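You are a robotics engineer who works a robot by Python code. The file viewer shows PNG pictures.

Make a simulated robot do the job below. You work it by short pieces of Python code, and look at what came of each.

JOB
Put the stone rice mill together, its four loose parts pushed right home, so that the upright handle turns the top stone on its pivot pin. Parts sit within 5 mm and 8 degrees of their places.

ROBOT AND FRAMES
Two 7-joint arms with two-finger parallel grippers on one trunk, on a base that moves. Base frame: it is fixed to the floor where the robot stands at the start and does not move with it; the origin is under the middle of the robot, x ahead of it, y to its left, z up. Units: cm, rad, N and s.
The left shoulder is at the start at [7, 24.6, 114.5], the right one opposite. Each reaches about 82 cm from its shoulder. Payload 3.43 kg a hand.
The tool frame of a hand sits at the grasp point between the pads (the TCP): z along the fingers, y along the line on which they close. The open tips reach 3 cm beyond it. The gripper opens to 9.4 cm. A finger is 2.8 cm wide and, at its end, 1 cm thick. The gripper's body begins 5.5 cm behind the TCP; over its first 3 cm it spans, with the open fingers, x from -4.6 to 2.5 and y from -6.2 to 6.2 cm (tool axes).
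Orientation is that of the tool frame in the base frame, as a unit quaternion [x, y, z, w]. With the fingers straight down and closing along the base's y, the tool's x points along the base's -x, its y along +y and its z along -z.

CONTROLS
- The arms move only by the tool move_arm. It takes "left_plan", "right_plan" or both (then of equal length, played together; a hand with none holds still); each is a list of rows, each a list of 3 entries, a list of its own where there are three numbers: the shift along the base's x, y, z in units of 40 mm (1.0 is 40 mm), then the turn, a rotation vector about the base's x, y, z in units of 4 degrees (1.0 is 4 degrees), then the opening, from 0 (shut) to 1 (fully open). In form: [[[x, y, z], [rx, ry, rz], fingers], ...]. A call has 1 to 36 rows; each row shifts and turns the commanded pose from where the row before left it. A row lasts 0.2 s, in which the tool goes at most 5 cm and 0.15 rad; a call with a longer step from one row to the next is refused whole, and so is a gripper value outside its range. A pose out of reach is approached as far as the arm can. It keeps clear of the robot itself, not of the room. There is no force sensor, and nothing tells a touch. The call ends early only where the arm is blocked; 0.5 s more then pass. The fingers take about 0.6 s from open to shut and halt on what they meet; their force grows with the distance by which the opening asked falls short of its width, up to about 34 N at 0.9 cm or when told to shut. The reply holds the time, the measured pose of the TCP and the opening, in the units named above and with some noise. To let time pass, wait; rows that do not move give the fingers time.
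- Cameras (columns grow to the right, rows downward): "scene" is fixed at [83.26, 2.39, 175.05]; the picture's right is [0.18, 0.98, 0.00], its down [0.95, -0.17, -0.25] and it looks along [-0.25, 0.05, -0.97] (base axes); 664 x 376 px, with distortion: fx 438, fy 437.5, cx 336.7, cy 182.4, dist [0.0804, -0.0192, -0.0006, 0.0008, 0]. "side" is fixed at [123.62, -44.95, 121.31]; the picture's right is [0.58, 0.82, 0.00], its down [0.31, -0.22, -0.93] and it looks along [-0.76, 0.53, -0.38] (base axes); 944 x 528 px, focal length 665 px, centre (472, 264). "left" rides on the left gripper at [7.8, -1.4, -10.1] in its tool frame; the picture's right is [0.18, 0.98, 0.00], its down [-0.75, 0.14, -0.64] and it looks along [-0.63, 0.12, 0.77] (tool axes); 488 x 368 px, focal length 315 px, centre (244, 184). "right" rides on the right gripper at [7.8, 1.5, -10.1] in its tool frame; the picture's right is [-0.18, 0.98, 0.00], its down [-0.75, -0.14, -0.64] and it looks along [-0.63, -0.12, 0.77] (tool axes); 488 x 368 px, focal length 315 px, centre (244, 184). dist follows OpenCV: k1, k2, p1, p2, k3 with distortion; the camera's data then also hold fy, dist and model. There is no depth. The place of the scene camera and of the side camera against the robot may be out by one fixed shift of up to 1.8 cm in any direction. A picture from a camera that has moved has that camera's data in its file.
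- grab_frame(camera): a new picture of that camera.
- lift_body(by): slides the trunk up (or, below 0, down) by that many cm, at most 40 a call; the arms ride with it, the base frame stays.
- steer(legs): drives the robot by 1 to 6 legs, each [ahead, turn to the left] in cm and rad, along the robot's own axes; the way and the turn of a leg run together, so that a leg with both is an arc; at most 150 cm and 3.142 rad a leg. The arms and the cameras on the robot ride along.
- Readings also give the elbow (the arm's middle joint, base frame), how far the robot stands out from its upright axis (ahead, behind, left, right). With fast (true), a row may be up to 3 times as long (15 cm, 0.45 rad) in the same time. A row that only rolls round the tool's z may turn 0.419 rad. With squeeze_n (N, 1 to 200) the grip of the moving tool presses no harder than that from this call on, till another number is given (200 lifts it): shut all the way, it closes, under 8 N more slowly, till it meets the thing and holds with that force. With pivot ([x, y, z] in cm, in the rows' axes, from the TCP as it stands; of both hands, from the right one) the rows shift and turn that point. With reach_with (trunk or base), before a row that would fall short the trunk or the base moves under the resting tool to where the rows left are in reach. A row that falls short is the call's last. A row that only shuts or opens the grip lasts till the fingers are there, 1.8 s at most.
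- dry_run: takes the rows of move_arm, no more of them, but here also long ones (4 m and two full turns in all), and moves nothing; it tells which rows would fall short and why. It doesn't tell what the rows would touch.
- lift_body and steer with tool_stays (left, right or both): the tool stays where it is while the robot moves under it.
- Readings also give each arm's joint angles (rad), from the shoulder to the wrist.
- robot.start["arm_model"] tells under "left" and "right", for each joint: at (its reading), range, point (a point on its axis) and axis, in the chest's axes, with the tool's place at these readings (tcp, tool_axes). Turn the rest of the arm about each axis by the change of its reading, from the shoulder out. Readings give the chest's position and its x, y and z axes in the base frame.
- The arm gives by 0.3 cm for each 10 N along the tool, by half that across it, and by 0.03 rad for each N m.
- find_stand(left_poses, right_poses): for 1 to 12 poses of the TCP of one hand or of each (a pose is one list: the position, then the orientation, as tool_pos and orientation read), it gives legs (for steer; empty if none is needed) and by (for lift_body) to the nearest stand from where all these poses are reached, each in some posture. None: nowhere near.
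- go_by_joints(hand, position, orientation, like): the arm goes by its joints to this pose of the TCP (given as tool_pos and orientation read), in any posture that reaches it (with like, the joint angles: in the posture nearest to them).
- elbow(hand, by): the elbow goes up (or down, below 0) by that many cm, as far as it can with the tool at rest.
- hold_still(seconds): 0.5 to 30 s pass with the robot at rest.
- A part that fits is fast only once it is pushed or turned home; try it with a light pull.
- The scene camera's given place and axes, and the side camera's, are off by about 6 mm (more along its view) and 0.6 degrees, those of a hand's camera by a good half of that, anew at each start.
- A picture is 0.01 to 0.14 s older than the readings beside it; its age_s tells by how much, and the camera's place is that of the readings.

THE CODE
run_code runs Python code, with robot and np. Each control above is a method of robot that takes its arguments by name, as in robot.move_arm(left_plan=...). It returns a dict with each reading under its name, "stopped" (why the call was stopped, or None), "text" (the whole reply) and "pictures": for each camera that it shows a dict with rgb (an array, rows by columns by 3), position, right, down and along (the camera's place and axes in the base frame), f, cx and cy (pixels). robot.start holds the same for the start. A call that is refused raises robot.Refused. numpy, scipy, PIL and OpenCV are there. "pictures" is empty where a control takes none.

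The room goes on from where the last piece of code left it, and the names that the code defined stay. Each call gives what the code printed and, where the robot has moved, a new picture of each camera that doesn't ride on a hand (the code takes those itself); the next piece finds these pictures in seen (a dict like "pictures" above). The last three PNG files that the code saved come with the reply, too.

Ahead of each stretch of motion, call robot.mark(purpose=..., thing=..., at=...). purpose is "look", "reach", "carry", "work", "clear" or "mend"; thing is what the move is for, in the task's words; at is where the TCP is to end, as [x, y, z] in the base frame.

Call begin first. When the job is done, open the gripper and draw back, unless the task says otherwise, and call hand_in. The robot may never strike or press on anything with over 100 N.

Request:
begin()

```text
The code runs in /workdir/runs/start0.
time: 0.0
left_tool_pos: [52.25, 23.16, 110.53]
left_orientation: [0.0, 1.0, 0.0, 0.0]
left_gripper_width: 9.4
left_joint angles: [2.728, 0.227, 0.239, 1.6, 0.079, -1.41, 0.661]
left_elbow: [20.8, 30.25, 139.47]
right_tool_pos: [37.99, -18.95, 107.85]
right_orientation: [-0.001, 1.0, 0.001, 0.001]
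right_gripper_width: 9.39
right_joint angles: [2.92, 0.656, 0.527, 2.204, -0.335, -1.41, 1.225]
right_elbow: [14.72, -40.96, 137.09]
trunk travel left (down, up): [-72.5, 11.5]
robot x, y, heading: [-0.12, 0.09, 0.0]
stands out: [58.3, 27.2, 36.8, 48.7]
chest position: [-0.06, 0.02, 114.49]
chest axes: [[1.0, 0.0, -0.0001], [0.0, 1.0, 0.0], [0.0001, 0.0, 1.0]]
at 0 s; pictures: scene, side
```

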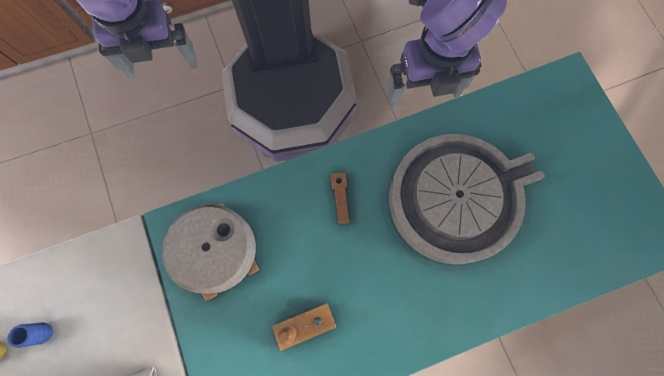

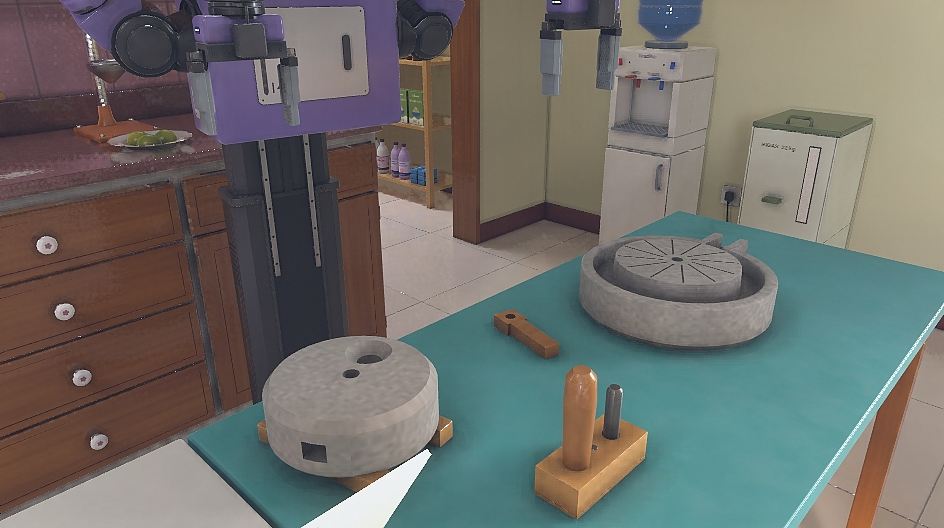

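```python
import numpy as np, cv2
from PIL import Image
print(robot.start.keys())
for k,v in robot.start.items():
    if k not in('pictures',): print(k, v)
P=robot.start['pictures']
for c in P:
    print(c,{k:v for k,v in P[c].items() if k!='rgb'})
def crop(pic,x0,y0,x1,y1,s,name):
    im=Image.fromarray(pic['rgb'][y0:y1,x0:x1]).resize(((x1-x0)*s,(y1-y0)*s),Image.BICUBIC); im.save(name)
crop(P['scene'],140,110,570,376,3,'a.png')
crop(P['side'],230,300,680,528,3,'b.png')
crop(P['side'],470,200,810,380,4,'c.png')
```

```text
dict_keys(['stopped', 'text', 'time', 'left_tool_pos', 'left_orientation', 'left_gripper_width', 'left_joint angles', 'left_elbow', 'right_tool_pos', 'right_orientation', 'right_gripper_width', 'right_joint angles', 'right_elbow', 'trunk travel left (down, up)', 'robot x, y, heading', 'stands out', 'chest position', 'chest axes', 'pictures', 'arm_model'])
stopped None
text time: 0.0
left_tool_pos: [52.25, 23.16, 110.53]
left_orientation: [0.0, 1.0, 0.0, 0.0]
left_gripper_width: 9.4
left_joint angles: [2.728, 0.227, 0.239, 1.6, 0.079, -1.41, 0.661]
left_elbow: [20.8, 30.25, 139.47]
right_tool_pos: [37.99, -18.95, 107.85]
right_orientation: [-0.001, 1.0, 0.001, 0.001]
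right_gripper_width: 9.39
right_joint angles: [2.92, 0.656, 0.527, 2.204, -0.335, -1.41, 1.225]
right_elbow: [14.72, -40.96, 137.09]
trunk travel left (down, up): [-72.5, 11.5]
robot x, y, heading: [-0.12, 0.09, 0.0]
stands out: [58.3, 27.2, 36.8, 48.7]
chest position: [-0.06, 0.02, 114.49]
chest axes: [[1.0, 0.0, -0.0001], [0.0, 1.0, 0.0], [0.0001, 0.0, 1.0]]
time 0.0
left_tool_pos [52.25, 23.16, 110.53]
left_orientation [0.0, 1.0, 0.0, 0.0]
left_gripper_width 9.4
left_joint angles [2.728, 0.227, 0.239, 1.6, 0.079, -1.41, 0.661]
left_elbow [20.8, 30.25, 139.47]
right_tool_pos [37.99, -18.95, 107.85]
right_orientation [-0.001, 1.0, 0.001, 0.001]
right_gripper_width 9.39
right_joint angles [2.92, 0.656, 0.527, 2.204, -0.335, -1.41, 1.225]
right_elbow [14.72, -40.96, 137.09]
trunk travel left (down, up) [-72.5, 11.5]
robot x, y, heading [-0.12, 0.09, 0.0]
stands out [58.3, 27.2, 36.8, 48.7]
chest position [-0.06, 0.02, 114.49]
chest axes [[1.0, 0.0, -0.0001], [0.0, 1.0, 0.0], [0.0001, 0.0, 1.0]]
arm_model {'left': {'at': [2.72708, 0.22689, 0.23894, 1.60134, 0.07924, -1.41058, 0.66113], 'range': [[-1.15192, 2.96706], [-0.40143, 2.56563], [-2.56563, 2.56563], [0.03491, 2.51327], [-2.86234, 2.86234], [-2.86234, 2.86234], [-3.00197, 3.00197]], 'point': [[6.99, 17.71, 0.01], [6.99, 24.63, 0.01], [10.39, 26.58, 7.75], [21.05, 30.46, 24.82], [31.91, 28.57, 23.47], [52.34, 23.17, 15.07], [52.34, 23.17, 9.57]], 'axis': [[0.0, -1.0, 0.0], [-0.9154, 0.0, 0.4026], [-0.3923, -0.225, -0.8919], [0.1286, 0.9467, -0.2954], [-0.8984, 0.2374, 0.3695], [-0.5316, -0.6835, 0.5001], [-0.0003, 0.0001, 1.0]], 'slides': [False, False, False, False, False, False, False], 'tcp': [52.35, 23.17, -3.93], 'tool_axes': [[-1.0, -0.0002, -0.0003], [-0.0002, 1.0, -0.0001], [0.0003, -0.0001, -1.0]]}, 'right':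 {'at': [2.92011, 0.65642, 0.52674, 2.20383, -0.33563, -1.40935, 1.2247], 'range': [[-1.15192, 2.96706], [-0.40143, 2.56563], [-2.56563, 2.56563], [0.03491, 2.51327], [-2.86234, 2.86234], [-2.86234, 2.86234], [-3.00197, 3.00197]], 'point': [[6.99, -17.7, 0.01], [6.99, -24.63, 0.01], [8.5, -29.93, 6.72], [14.72, -41.12, 22.71], [23.49, -34.58, 20.8], [37.85, -19.06, 12.41], [37.86, -19.05, 6.91]], 'axis': [[0.0, -1.0, 0.0], [0.9756, 0.0, -0.2195], [0.1739, -0.6103, 0.7728], [-0.3746, 0.6848, 0.6251], [0.6314, 0.6821, -0.3689], [0.8158, -0.2919, -0.4993], [0.0015, 0.0012, -1.0]], 'slides': [False, False, False, False, False, False, False], 'tcp': [37.88, -19.04, -6.59], 'tool_axes': [[-1.0, -0.0016, -0.0015], [-0.0016, 1.0, 0.0012], [0.0015, 0.0012, -1.0]]}}
scene {'position': array([ 83.26,   2.39, 175.05]), 'right': array([0.1808, 0.9835, 0.    ]), 'down': array([ 0.9515, -0.1749, -0.2532]), 'along': array([-0.249 ,  0.0458, -0.9674]), 'f': 438.0, 'cx': 336.7, 'cy': 182.4, 'fy': 437.5, 'dist': array([ 0.0804, -0.0192, -0.0006,  0.0008,  0.    ]), 'model': 'radial', 'age_s': 0.033}
right {'position': array([ 30.13, -17.72, 117.96]), 'right': array([1.818e-01, 9.833e-01, 8.000e-04]), 'down': array([ 0.7525, -0.1397,  0.6435]), 'along': array([ 0.633 , -0.1164, -0.7654]), 'f': 315.3, 'cx': 244.0, 'cy': 184.0, 'age_s': 0.025}
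left {'position': array([ 44.5 ,  21.71, 120.52]), 'right': array([-1.845e-01,  9.829e-01, -1.000e-04]), 'down': array([0.7542, 0.1416, 0.6412]), 'along': array([ 0.6302,  0.1182, -0.7673]), 'f': 315.3, 'cx': 244.0, 'cy': 184.0, 'age_s': 0.038}
side {'position': array([123.62, -44.95, 121.31]), 'right': array([0.576 , 0.8174, 0.    ]), 'down': array([ 0.3099, -0.2184, -0.9253]), 'along': array([-0.7564,  0.533 , -0.3792]), 'f': 665.2, 'cx': 472.0, 'cy': 264.0, 'age_s': 0.042}
at 0 s; pictures: a.png, b.png, c.png
```

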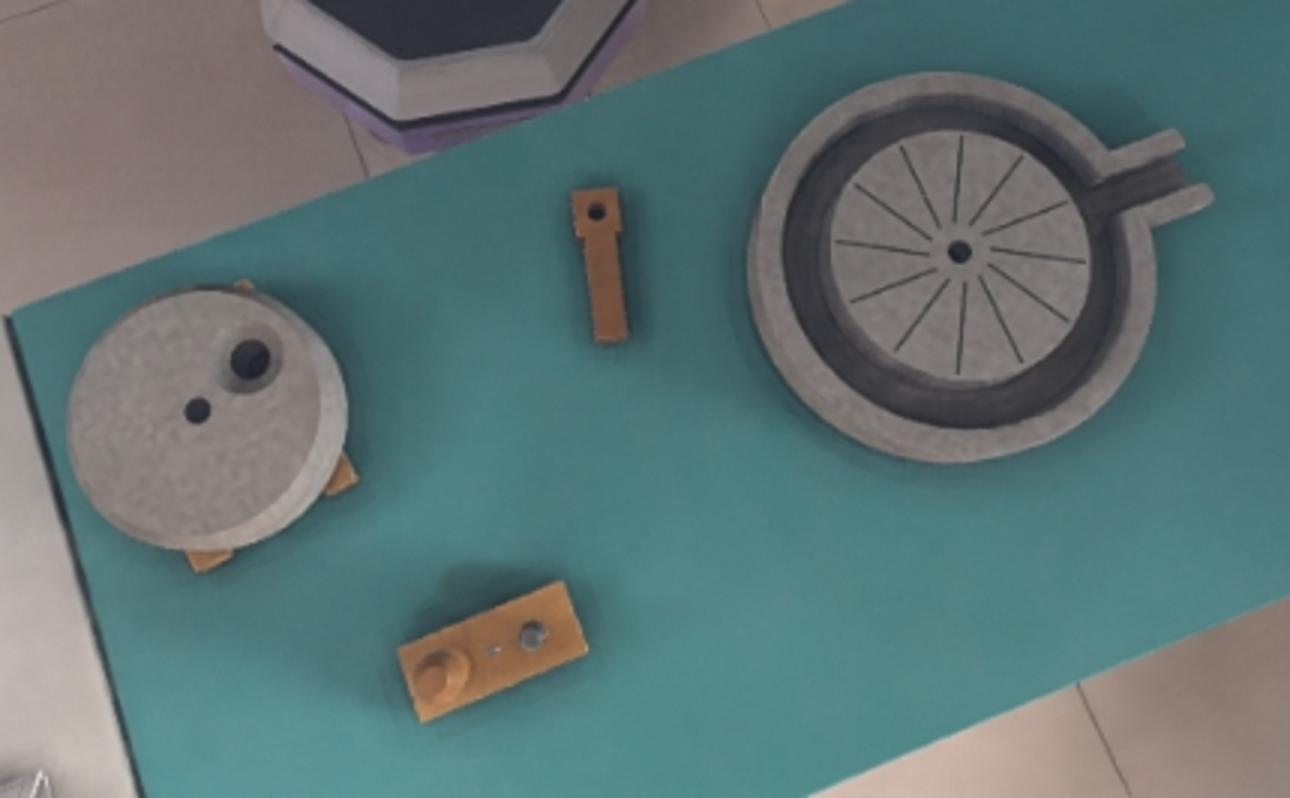

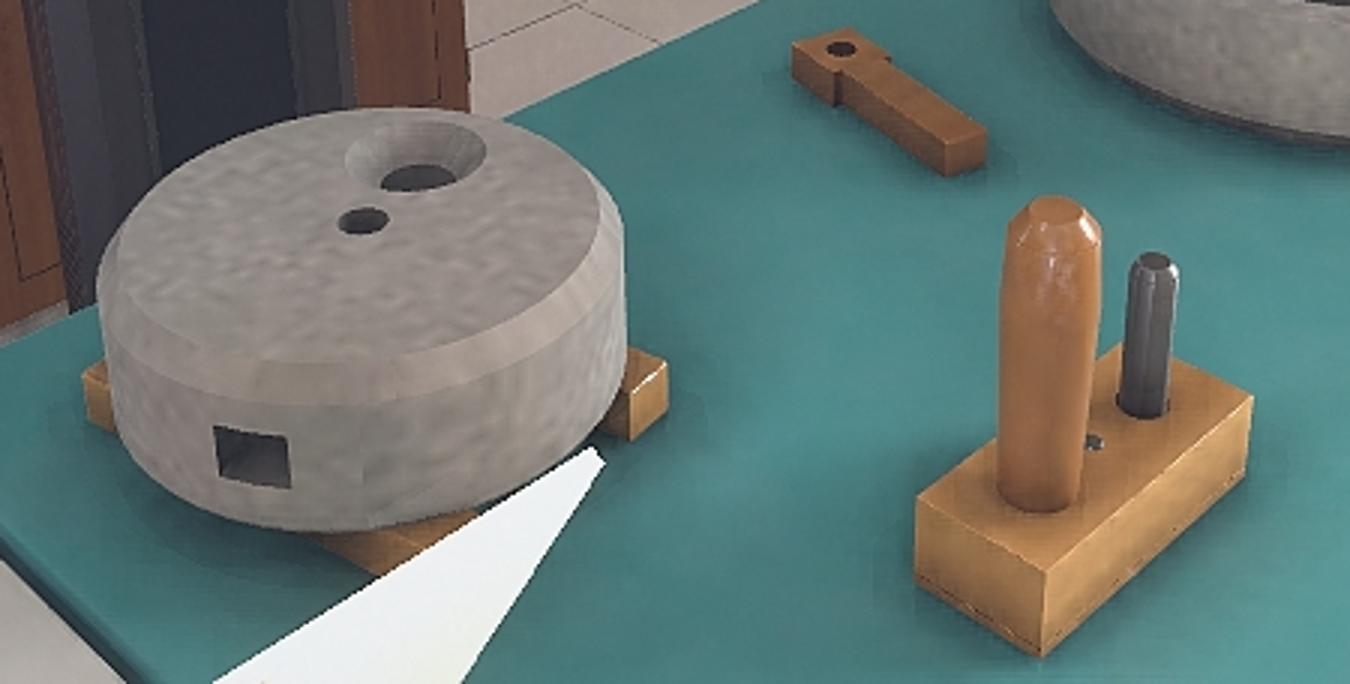

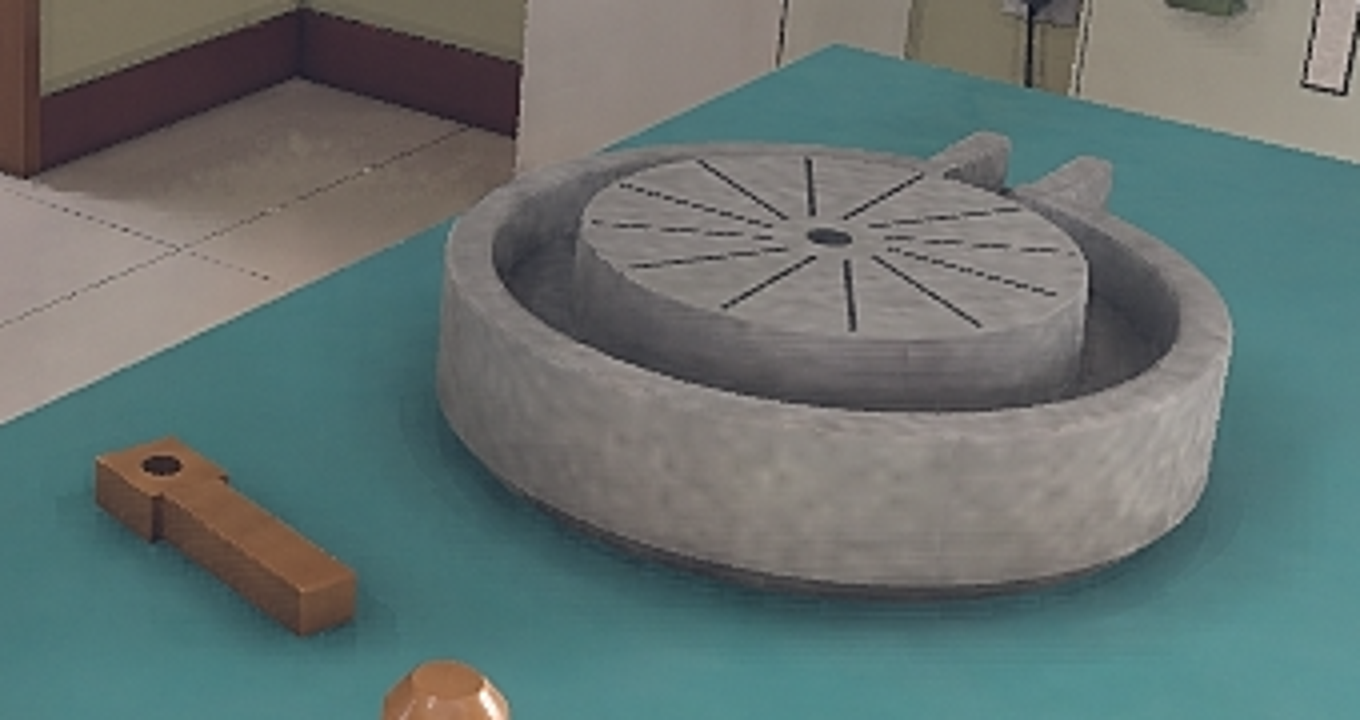

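```python
fl=robot.grab_frame(camera='left'); fr=robot.grab_frame(camera='right')
print(fl.keys(), fl['pictures'].keys())
L0=fl['pictures']['left']; R0=fr['pictures']['right']
crop(L0,0,0,488,368,2,'a.png'); crop(R0,0,0,488,368,2,'b.png')
```

```text
dict_keys(['stopped', 'text', 'taken', 'pictures']) dict_keys(['left'])
at 0 s; pictures: a.png, b.png
```

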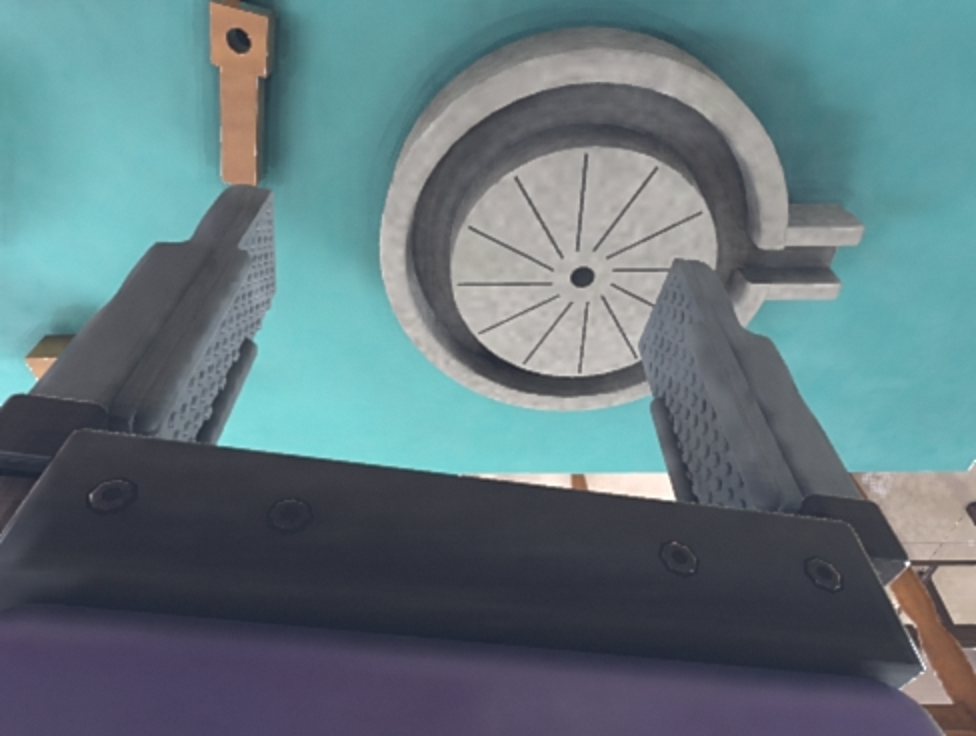

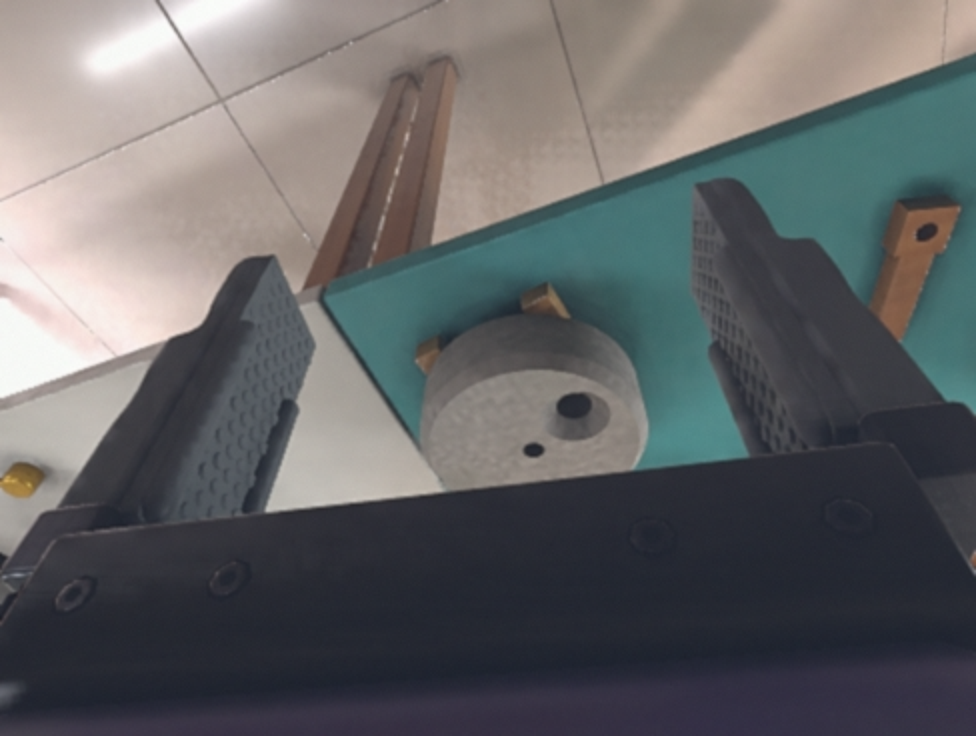

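```python
from scipy.spatial.transform import Rotation as Rot
from scipy.optimize import least_squares
np.set_printoptions(precision=2,suppress=True,linewidth=160)
S0=P['scene']; D0=P['side']
def camR(p):
    M=np.array([p['right'],p['down'],p['along']],float)
    u,s,vt=np.linalg.svd(M); return u@vt
def Kd(p):
    K=np.array([[p['f'],0,p['cx']],[0,p.get('fy',p['f']),p['cy']],[0,0,1.]])
    return K,np.array(p.get('dist',np.zeros(5)),float)
def ray(p,uv):
    K,d=Kd(p)
    n=cv2.undistortPoints(np.array([[uv]],float),K,d)[0,0]
    v=camR(p).T@np.array([n[0],n[1],1.]); return np.array(p['position'],float),v/np.linalg.norm(v)
def proj(p,X):
    K,d=Kd(p); X=np.atleast_2d(np.array(X,float))
    Xc=(X-np.array(p['position']))@camR(p).T
    uv,_=cv2.projectPoints(Xc,np.zeros(3),np.zeros(3),K,d); uv=uv[:,0]
    return uv if len(uv)>1 else uv[0]
def onz(p,uv,z):
    o,v=ray(p,uv); return o+v*(z-o[2])/v[2]
def tri(obs):
    A=np.zeros((3,3));b=np.zeros(3);rs=[]
    for p,uv in obs:
        o,v=ray(p,uv);M=np.eye(3)-np.outer(v,v);A+=M;b+=M@o;rs.append((o,M))
    X=np.linalg.solve(A,b); return X,[round(float(np.linalg.norm(M@(X-o))),2) for o,M in rs]
# crop coordinates -> pixel-edge coordinates
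sc=lambda x,y:(140+x/3,110+y/3)
sb=lambda x,y:(230+x/3,300+y/3)
scc=lambda x,y:(470+x/4,200+y/4)
h=lambda x,y:(x/2,y/2)
pts={
'bedhole':[(S0,sc(959.5,251.5)),(D0,scc(829,237)),(L0,h(582,277))],
'tophole':[(S0,sc(197.5,410.5)),(D0,sb(363,220)),(R0,h(534,450))],
'armhole':[(S0,sc(597,211)),(D0,scc(161,465)),(L0,h(238,40)),(R0,h(927,232))],
'pintop':[(S0,sc(532,637)),(D0,sb(1154,261))],
'handletop':[(S0,sc(432,683)),(D0,sb(1053,210))],
'screw':[(S0,sc(493,651)),(D0,sb(1095,442))],
'blk1':[(S0,sc(421,722)),(D0,sb(1046,570))],
'blk2':[(S0,sc(587,651)),(D0,sb(1253,397))],
'blk3':[(S0,sc(398,651)),(D0,sb(917,497))],
'tabcorner1':[(S0,sc(10,316)),(D0,(187,438)),(R0,h(325,297))],
'tabcorner2':[(S0,(581,52)),(D0,scc(836,44))],
}
for k,o in pts.items():
    print(k,*tri(o), [tri([o[0],x])[0] for x in o[1:]] if len(o)>2 else '')
```

```text
bedhole [66.36 32.24 84.02] [0.71, 0.67, 0.78] [array([67.19, 31.54, 85.1 ]), array([66.65, 32.63, 81.94])]
tophole [ 67.93 -21.31  84.29] [0.99, 0.56, 0.83] [array([ 68.81, -21.61,  85.52]), array([ 68.25, -21.64,  83.31])]
armhole [57.    8.35 77.92] [1.12, 0.48, 0.44, 0.6] [array([58.24,  7.59, 79.09]), array([57.23,  7.67, 75.59]), array([57.26,  8.31, 77.45])]
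pintop [86.98 -2.2  86.17] [0.15, 0.15] 
handletop [88.26 -8.29 90.83] [0.12, 0.12] 
screw [87.68 -5.15 80.88] [0.05, 0.05] 
blk1 [ 91.15 -10.57  80.94] [0.07, 0.07] 
blk2 [88.82  1.09 80.65] [0.08, 0.08] 
blk3 [ 86.46 -11.48  80.87] [0.09, 0.09] 
tabcorner1 [ 56.52 -36.38  75.57] [1.38, 0.74, 1.01] [array([ 58.02, -36.37,  77.4 ]), array([ 56.89, -37.45,  73.49])]
tabcorner2 [36.61 71.32 77.17] [0.05, 0.05]
at 0 s; pictures: none, as the robot has not moved
```

```python
def avg(cam,n=6):
    ps=[robot.grab_frame(camera=cam)['pictures'][cam] for i in range(n)]
    p=dict(ps[-1]); p['rgb']=np.mean([q['rgb'].astype(float) for q in ps],0).round().astype(np.uint8)
    for k in('position','right','down','along'): p[k]=np.mean([q[k] for q in ps],0)
    return p
S0=avg('scene');D0=avg('side');L0=avg('left');R0=avg('right')
from PIL import ImageDraw
def zoom(pic,x0,y0,x1,y1,s,marks=None,gain=1.0,grid=10,gamma=1.0):
    a=pic['rgb'].astype(float)
    a=np.clip(255*(a*gain/255)**gamma,0,255).astype(np.uint8)
    im=Image.fromarray(a).crop((x0,y0,x1,y1)).resize(((x1-x0)*s,(y1-y0)*s),Image.BICUBIC)
    d=ImageDraw.Draw(im)
    if grid:
        for x in range((x0//grid+1)*grid,x1,grid):
            d.line([((x-x0)*s,0),((x-x0)*s,6)],fill=(255,255,0)); d.text(((x-x0)*s+2,6),str(x),fill=(255,255,0))
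        for y in range((y0//grid+1)*grid,y1,grid):
            d.line([(0,(y-y0)*s),(6,(y-y0)*s)],fill=(255,255,0)); d.text((8,(y-y0)*s-5),str(y),fill=(255,255,0))
    if marks is not None:
        for m in np.atleast_2d(marks):
            u,v=(m[0]-x0)*s,(m[1]-y0)*s
            d.ellipse([u-1.5,v-1.5,u+1.5,v+1.5],fill=(255,0,0))
    return im
def hcat(ims,name):
    W=sum(i.width for i in ims);H=max(i.height for i in ims);o=Image.new('RGB',(W,H));x=0
    for i in ims:o.paste(i,(x,0));x+=i.width
    o.save(name)
def tips(pos,q,w=9.4):
    R=Rot.from_quat(q); return np.array([np.array(pos)+R.apply([x,s*y,3]) for s in(-1,1) for x in(-1.0,1.0) for y in (w/2,w/2+1)])
st=robot.start
TL=tips(st['left_tool_pos'],st['left_orientation']);TR=tips(st['right_tool_pos'],st['right_orientation'])
hcat([zoom(S0,90,10,210,90,6,proj(S0,TR)),zoom(S0,380,40,490,120,6,proj(S0,TL))],'a.png')
hcat([zoom(D0,180,30,310,145,6,proj(D0,TR)),zoom(D0,530,0,630,110,6,proj(D0,TL))],'b.png')
```

```text
at 0 s; pictures: a.png, b.png
```

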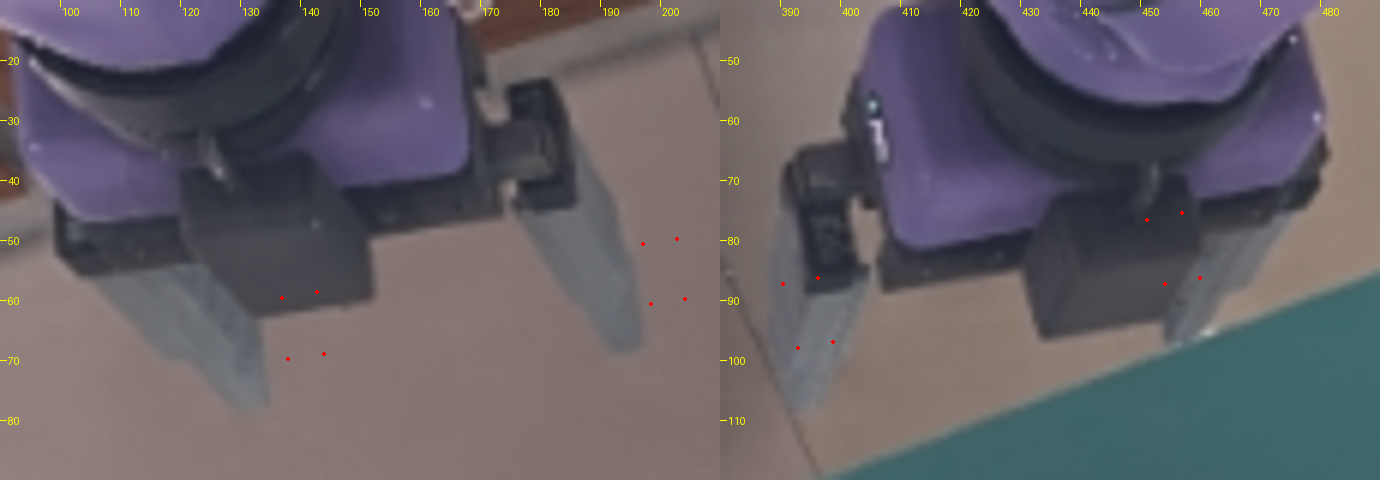

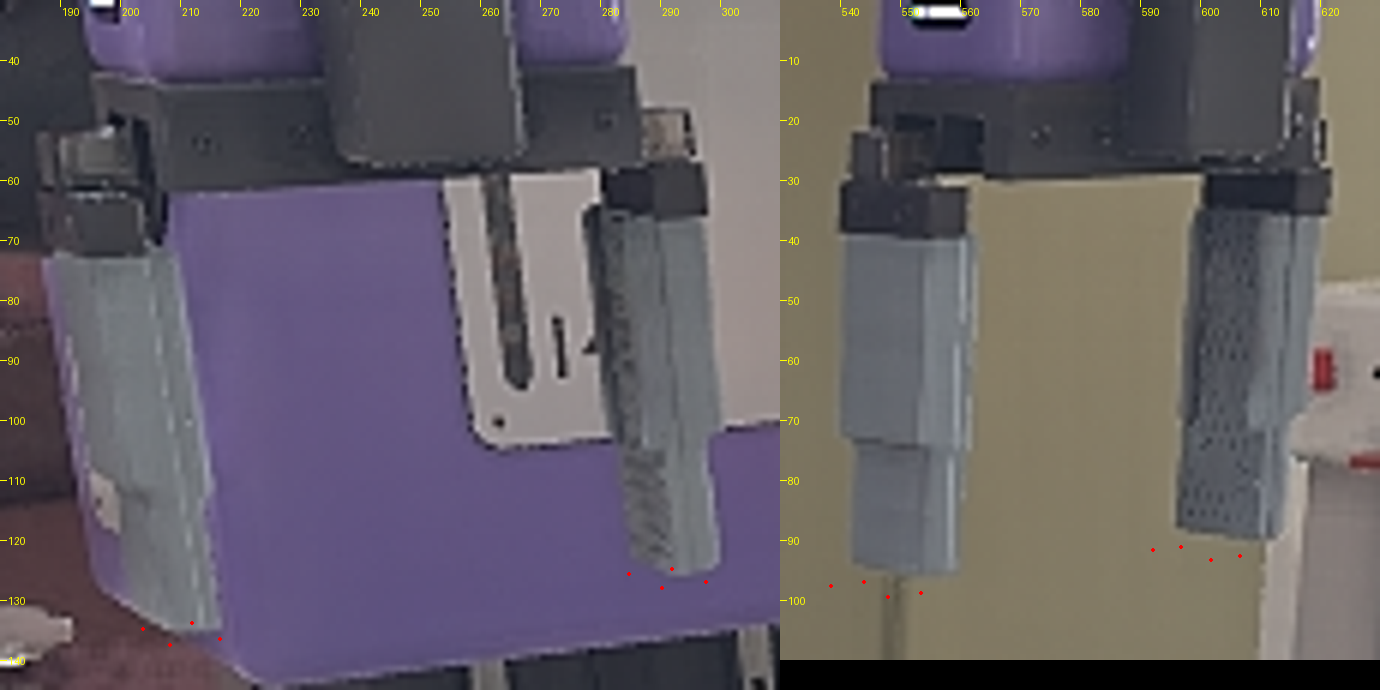

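```python
hcat([zoom(S0,320,165,360,230,10),zoom(D0,488,302,568,364,10)],'a.png')
hcat([zoom(L0,95,0,145,100,7),zoom(R0,425,90,488,175,8)],'b.png')
hcat([zoom(S0,155,195,265,305,6),zoom(R0,200,135,330,250,6)],'c.png')
```

```text
at 0 s; pictures: a.png, b.png, c.png
```

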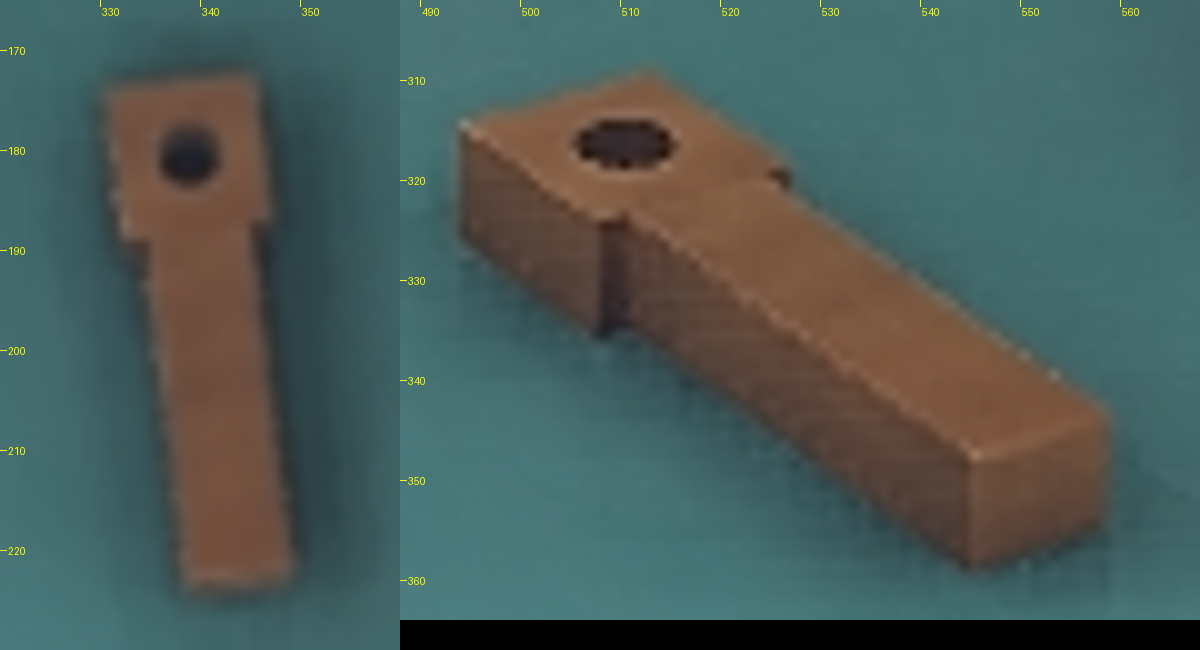

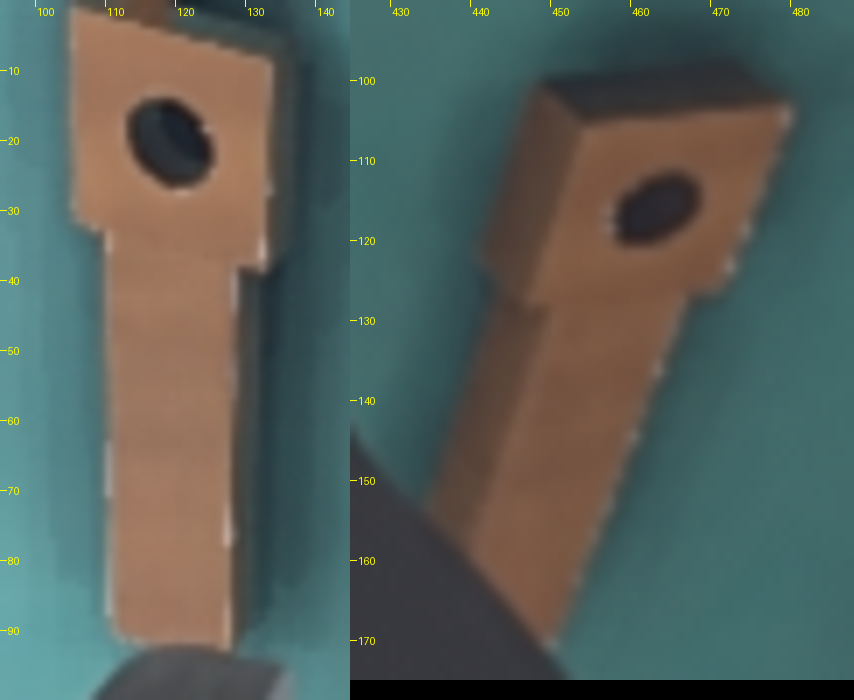

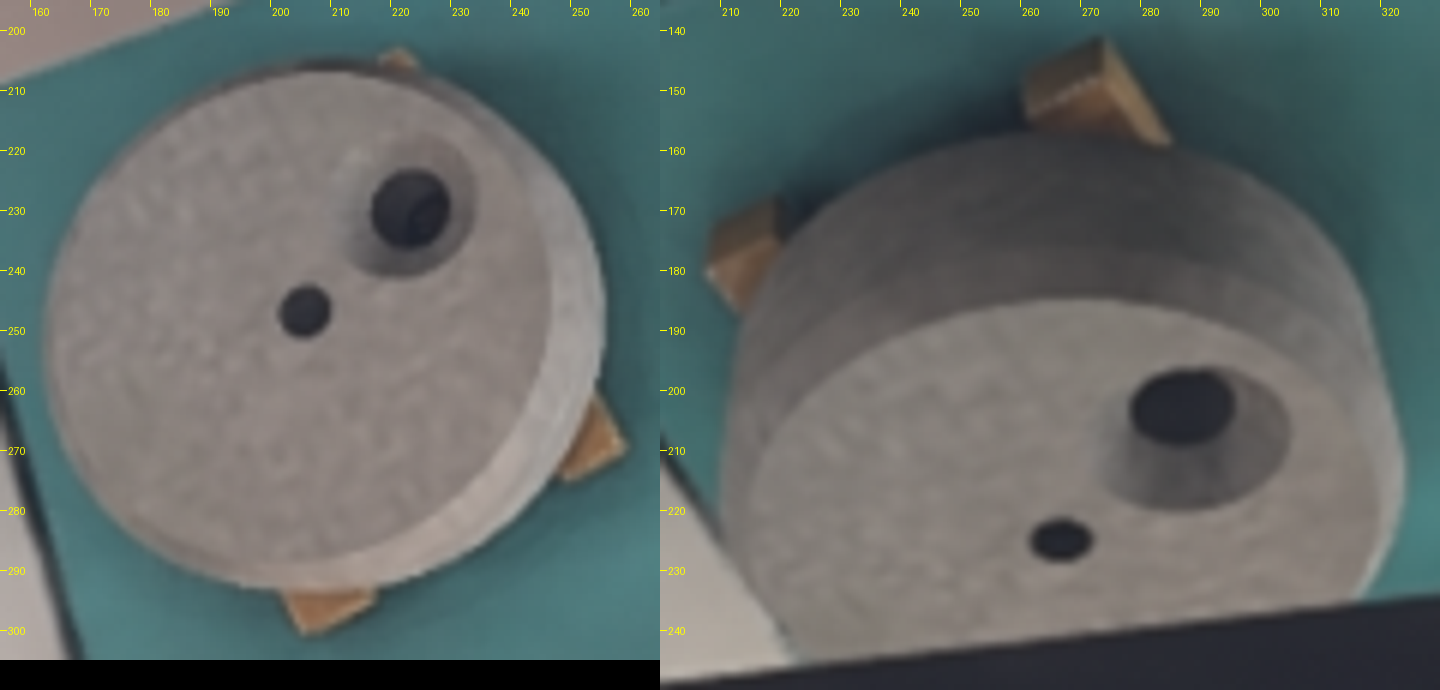

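```python
hcat([zoom(S0,385,125,550,270,4),zoom(L0,215,60,440,205,3)],'a.png')
hcat([zoom(S0,265,295,345,355,8),zoom(D0,525,355,655,525,5)],'b.png')
zoom(D0,250,325,460,500,6).save('c.png')
```

```text
at 0 s; pictures: a.png, b.png, c.png
```

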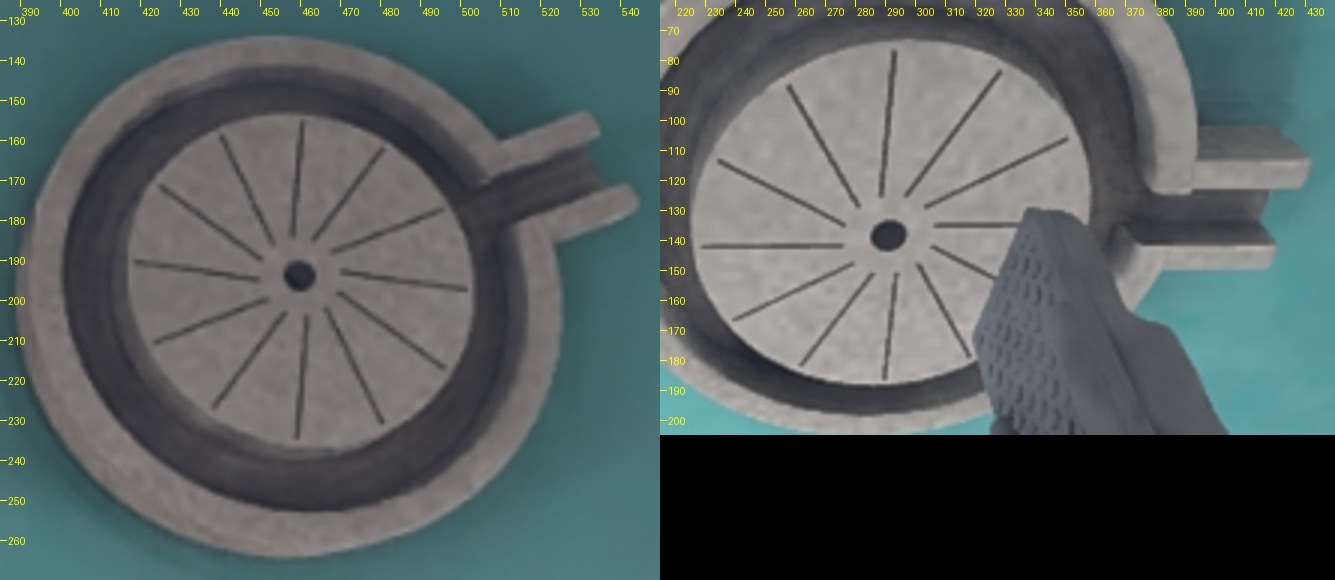

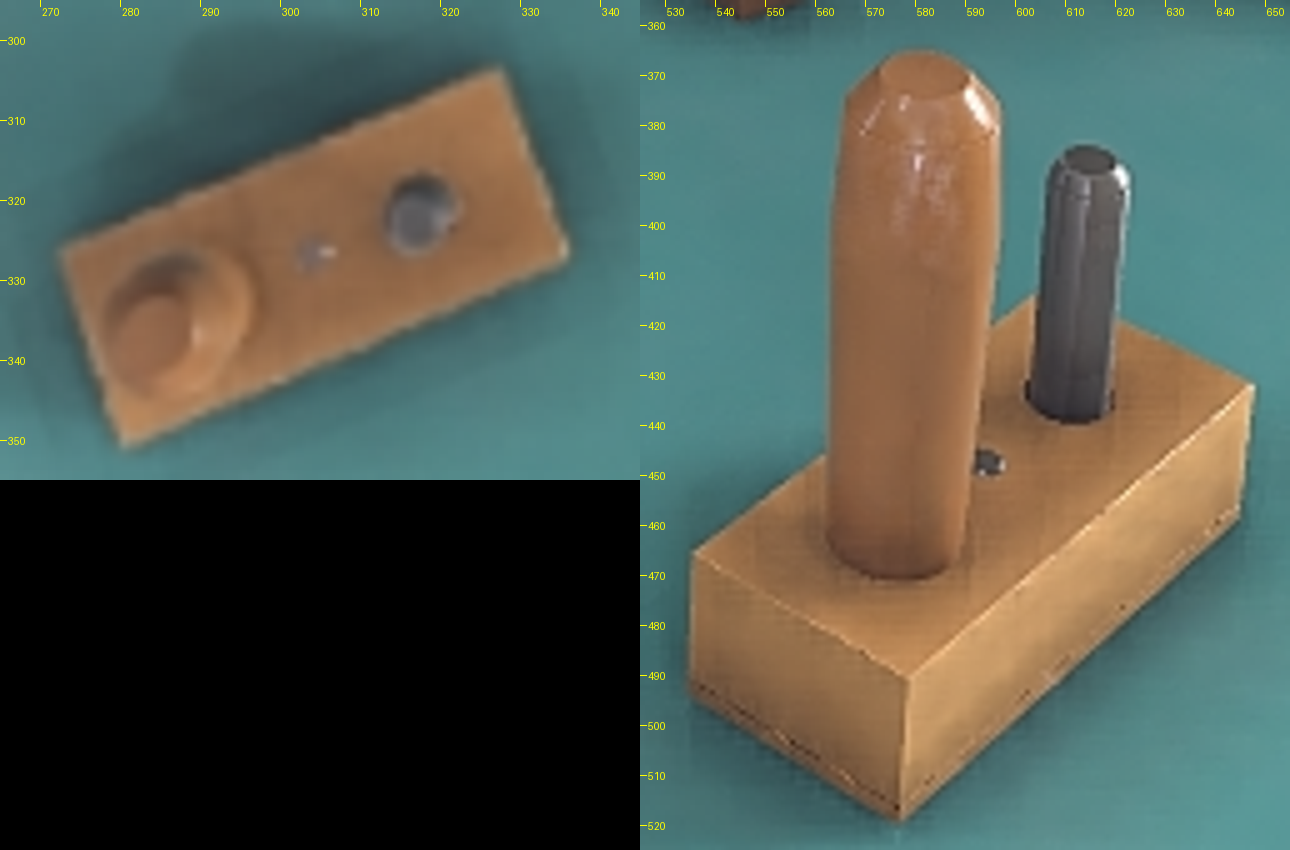

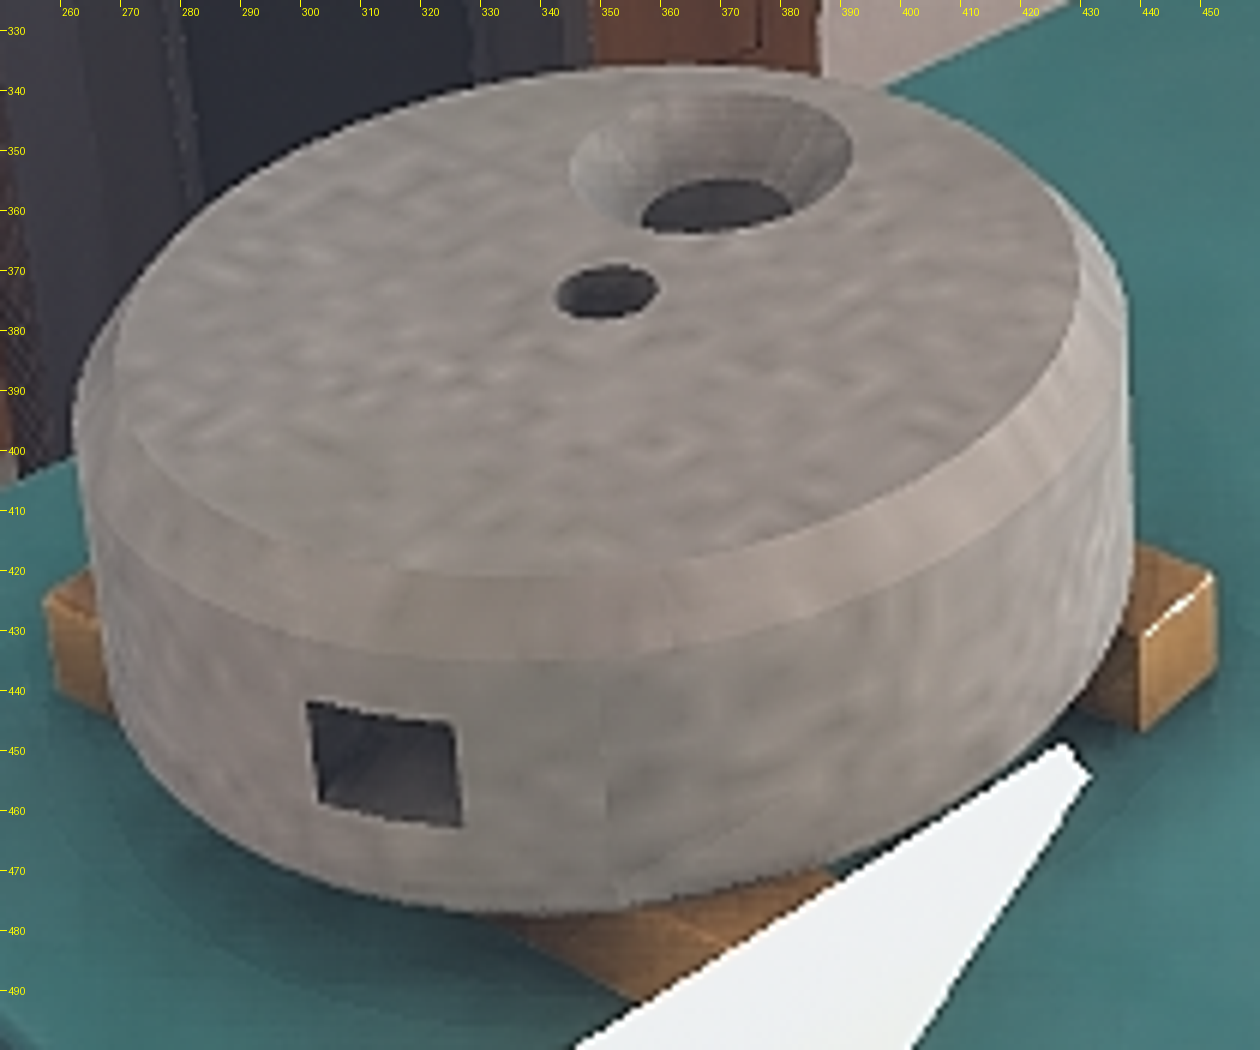

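```python
OBS=[]   # (cam, pic, name, uv, sigma)
FIX=[]   # (cam, pic, X, uv, sigma)
def Z(x0,y0,s,off=0): return lambda x,y:(x0+(x-off)/s,y0+y/s)
def add(cam,pic,f,d,sig=0.5):
    for k,v in d.items(): OBS.append((cam,pic,k,np.array(f(*v)),sig))
add('scene',S0,Z(320,165,10),dict(a_mm=(105,90),a_mp=(258,73),a_pm=(122,241),a_pp=(273,222),a_hole=(189,156),a_tm=(183,577),a_tp=(294,568)))
add('side',D0,Z(488,302,10,400),dict(a_mm=(460,122),a_mp=(652,70),a_pm=(601,221),a_pp=(790,168),a_hole=(625,144),a_tm=(974,456),a_tp=(1112,412),a_mmb=(461,239)))
add('left',L0,Z(95,0,7),dict(a_mm=(69,5),a_mp=(273,60),a_pm=(71,222),a_pp=(267,272),a_hole=(170,143),a_tp=(232,652),a_tm=(108,637)))
add('right',R0,Z(425,90,8,350),dict(a_mm=(585,125),a_mp=(795,102),a_pm=(525,309),a_pp=(722,291),a_hole=(657,210),a_mmb=(538,80)))
add('scene',S0,Z(155,195,6),dict(t_hole=(305,311.5),t_feed=(411,209),bt1=(627,448),bt2=(569,483)))
add('side',D0,Z(250,325,6),dict(t_hole=(607,291),bt1=(1214,574),bt2=(1141,640),bt3=(43,598)))
add('right',R0,Z(200,135,6,660),dict(t_hole=(1061.5,540),t_feed=(1182,407),bt3=(706,272)))
add('scene',S0,Z(385,125,4),dict(g0=(302,121),g1=(384,148),g2=(443,209),g3=(467,289),g4=(445,369),g5=(383,424),g6=(297,439),g7=(213,409),g8=(154,343),g9=(134,262),g10=(159,185),g11=(221,135),b_hole=(299.5,276)))
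add('left',L0,Z(215,60,3,660),dict(b_hole=(888.5,235.5),g1=(1068,138),g0=(1001,70),g11=(894,50),g10=(788,85),g9=(718,160),g8=(701,246),g7=(733,321),g6=(800,366),g5=(884,380),g4=(970,357)))
add('side',D0,Z(470,200,4),dict(b_hole=(829,237),g2=(925,174),g1=(808,158),g0=(697,161),g11=(620,183),g10=(592,223),g9=(630,267),g8=(722,307),g7=(853,331),g6=(981,326),g5=(1056,295),g4=(1058,251),g3=(1020,209)),0.7)
add('scene',S0,Z(265,295,8),dict(k_mm=(58,250),k_pp=(570,256),k_pm=(125,450),screw=(315,253),pin=(416,222),handle=(153,338)))
add('side',D0,Z(525,355,5,640),dict(k_mm=(692,552),k_pm=(908,678),k_pp=(1254,385),screw=(989,462),pin=(1089,160),handle=(924,76)))
add('scene',S0,lambda x,y:(x,y),dict(tc1=sc(10,316),tc2=(581,52)),1.0)
add('side',D0,lambda x,y:(x,y),dict(tc1=(187,438),tc2=scc(836,44)),1.0)
add('right',R0,h,dict(tc1=(325,297)),1.0)
def tp(hand,r,v): return np.array(r[hand+'_tool_pos'])+Rot.from_quat(r[hand+'_orientation']).apply(v)
for hand,s,cam,pic,uv in [('right',-1,'scene',S0,(131.7,78.5)),('right',1,'scene',S0,(194.7,68.5)),('left',-1,'scene',S0,(394.2,108.8)),('left',1,'scene',S0,(457,97.5)),
   ('right',-1,'side',D0,(212.5,135.3)),('right',1,'side',D0,(296.2,125.7)),('left',-1,'side',D0,(556.7,95.8)),('left',1,'side',D0,(611.7,90))]:
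    FIX.append((cam,pic,tp(hand,st,[-1.3,s*5.15,3.0]),np.array(uv),1.3))
SAMEZ=[['a_mm','a_mp','a_pm','a_pp','a_hole','a_tm','a_tp'],['b_hole']+['g%d'%i for i in range(12)],['k_mm','k_pp','k_pm'],['bt1','bt2','bt3'],['a_mmb','tc1','tc2']]
CAMS=['scene','side','left','right']
CAL={c:np.zeros(6) for c in CAMS}; CAL['shift']=np.zeros(3)
def corr(cam,p,cal=None):
    cal=cal or CAL
    R=camR(p); c=cal[cam]; q=dict(p)
    pos=np.array(p['position'])+R.T@c[:3]
    if cam in('scene','side'): pos=pos+cal['shift']
    R2=Rot.from_rotvec(c[3:]).as_matrix()@R
    if 'dpose' in p and p.get('id') in cal:
        e=cal[p['id']]; pos=pos+e[:3]; R2=Rot.from_rotvec(e[3:]).as_matrix()@R2
    q['position']=pos;q['right'],q['down'],q['along']=R2
    return q
PT={}
def solve(verbose=True):
    names=sorted({o[2] for o in OBS})
    for n in names:
        if n not in PT: PT[n]=tri([(corr(o[0],o[1]),o[3]) for o in OBS if o[2]==n])[0]
    pics={}
    for o in OBS+FIX: pics[id(o[1])]=(o[0],o[1])
    ids=[p['id'] for c,p in pics.values() if 'dpose' in p]
    x0=np.concatenate([CAL[c] for c in CAMS]+[CAL['shift']]+[CAL.get(i,np.zeros(6)) for i in ids]+[PT[n] for n in names])
    def unpack(x):
        cal={c:x[6*i:6*i+6] for i,c in enumerate(CAMS)}; cal['shift']=x[24:27]
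        for j,i in enumerate(ids): cal[i]=x[27+6*j:33+6*j]
        k=27+6*len(ids)
        return cal,{n:x[k+3*i:k+3+3*i] for i,n in enumerate(names)}
    byp={k:([o for o in OBS if id(o[1])==k],[o for o in FIX if id(o[1])==k]) for k in pics}
    def f(x):
        cal,pt=unpack(x); r=[]
        for k,(c,p) in pics.items():
            q=corr(c,p,cal); ob,fx=byp[k]
            X=[pt[o[2]] for o in ob]+[o[2] for o in fx]
            uv=np.atleast_2d(proj(q,X)); r.append(((uv-np.array([o[3] for o in ob+fx]))/np.array([o[4] for o in ob+fx])[:,None]).ravel())
        for c in CAMS:
            s=1 if c in('scene','side') else .55
            r.append(cal[c]/(s*np.array([.35,.35,.6,.007,.007,.007])))
        r.append(cal['shift']/0.9)
        for i in ids: r.append(cal[i]/np.array([.05,.05,.05,.0015,.0015,.0015]))
        for g in SAMEZ:
            z=np.array([pt[n][2] for n in g if n in pt]); r.append((z-z.mean())/0.03)
        return np.concatenate(r)
    s=least_squares(f,x0,loss='soft_l1',f_scale=2,x_scale='jac')
    cal,pt=unpack(s.x); CAL.update(cal); PT.update(pt)
    C=np.linalg.pinv(s.jac.T@s.jac); sd=unpack(np.sqrt(np.diag(C)))[1]
    if verbose:
        print('cost',s.cost,'n',len(s.fun))
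        for c in CAMS: print(c,CAL[c][:3],np.degrees(CAL[c][3:]))
        print('shift',CAL['shift'])
        for o in OBS:
            e=proj(corr(o[0],o[1]),PT[o[2]])-o[3]
            if np.linalg.norm(e)>2.2*o[4]: print('  res',o[0],o[1].get('id'),o[2],e)
        for o in FIX:
            e=proj(corr(o[0],o[1]),o[2])-o[3]
            if np.linalg.norm(e)>1.5*o[4]: print('  fix',o[0],e)
    return sd
sd=solve()
for n in PT: print(n,PT[n],sd[n])
```

```text
cost 34.17411375482649 n 258
scene [ 0.02 -0.22  1.08] [-0.01 -0.11 -0.13]
side [ 0.07 -0.11 -0.31] [ 0.22  0.15 -0.07]
left [ 0.17  0.08 -0.46] [-0.06 -0.01 -0.13]
right [ 0.04 -0.03  0.19] [-0.02  0.01  0.34]
shift [-1.61  0.67 -0.5 ]
  res scene None bt1 [-1.11 -0.37]
  res side None g4 [2.57 0.26]
a_hole [56.31  8.48 78.03] [0.13 0.11 0.14]
a_mm [54.43  6.92 78.03] [0.13 0.11 0.14]
a_mmb [54.46  7.02 76.12] [0.14 0.12 0.16]
a_mp [54.64 10.3  78.02] [0.13 0.11 0.14]
a_pm [57.97  6.67 78.04] [0.13 0.11 0.14]
a_pp [58.19 10.04 78.02] [0.13 0.12 0.14]
a_tm [65.88  6.65 78.03] [0.14 0.12 0.14]
a_tp [65.9   9.05 78.01] [0.14 0.12 0.14]
b_hole [65.33 32.33 84.17] [0.14 0.16 0.14]
bt1 [ 72.42 -12.01  78.29] [0.15 0.13 0.15]
bt2 [ 73.27 -14.12  78.29] [0.15 0.13 0.15]
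bt3 [ 61.06 -29.37  78.3 ] [0.17 0.12 0.15]
g0 [57.08 34.6  84.17] [0.14 0.16 0.14]
g1 [59.37 38.42 84.17] [0.15 0.18 0.14]
g10 [59.23 26.36 84.17] [0.13 0.14 0.14]
g11 [57.07 30.19 84.17] [0.14 0.15 0.14]
g2 [63.23 40.57 84.17] [0.17 0.21 0.14]
g3 [67.59 40.56 84.17] [0.17 0.2  0.14]
g4 [71.31 38.23 84.18] [0.16 0.19 0.14]
g5 [73.56 34.44 84.18] [0.16 0.17 0.14]
g6 [73.55 30.06 84.17] [0.15 0.16 0.14]
g7 [71.32 26.24 84.17] [0.14 0.15 0.14]
g8 [67.42 24.09 84.17] [0.14 0.14 0.14]
g9 [63.05 24.14 84.17] [0.14 0.14 0.14]
handle [86.16 -7.23 89.75] [0.16 0.15 0.16]
k_mm [ 84.25 -10.53  79.58] [0.16 0.14 0.17]
k_pm [89.11 -9.58 79.59] [0.17 0.15 0.17]
k_pp [86.84  2.1  79.57] [0.16 0.16 0.17]
pin [84.99 -1.31 85.17] [0.16 0.15 0.17]
screw [85.59 -4.12 79.63] [0.16 0.16 0.18]
t_feed [ 63.61 -17.22  83.2 ] [0.15 0.12 0.2 ]
t_hole [ 66.67 -20.72  84.37] [0.15 0.11 0.14]
tc1 [ 55.62 -35.59  76.1 ] [0.22 0.15 0.16]
tc2 [34.81 72.06 76.11] [0.35 0.44 0.16]
at 0 s; pictures: none, as the robot has not moved
```

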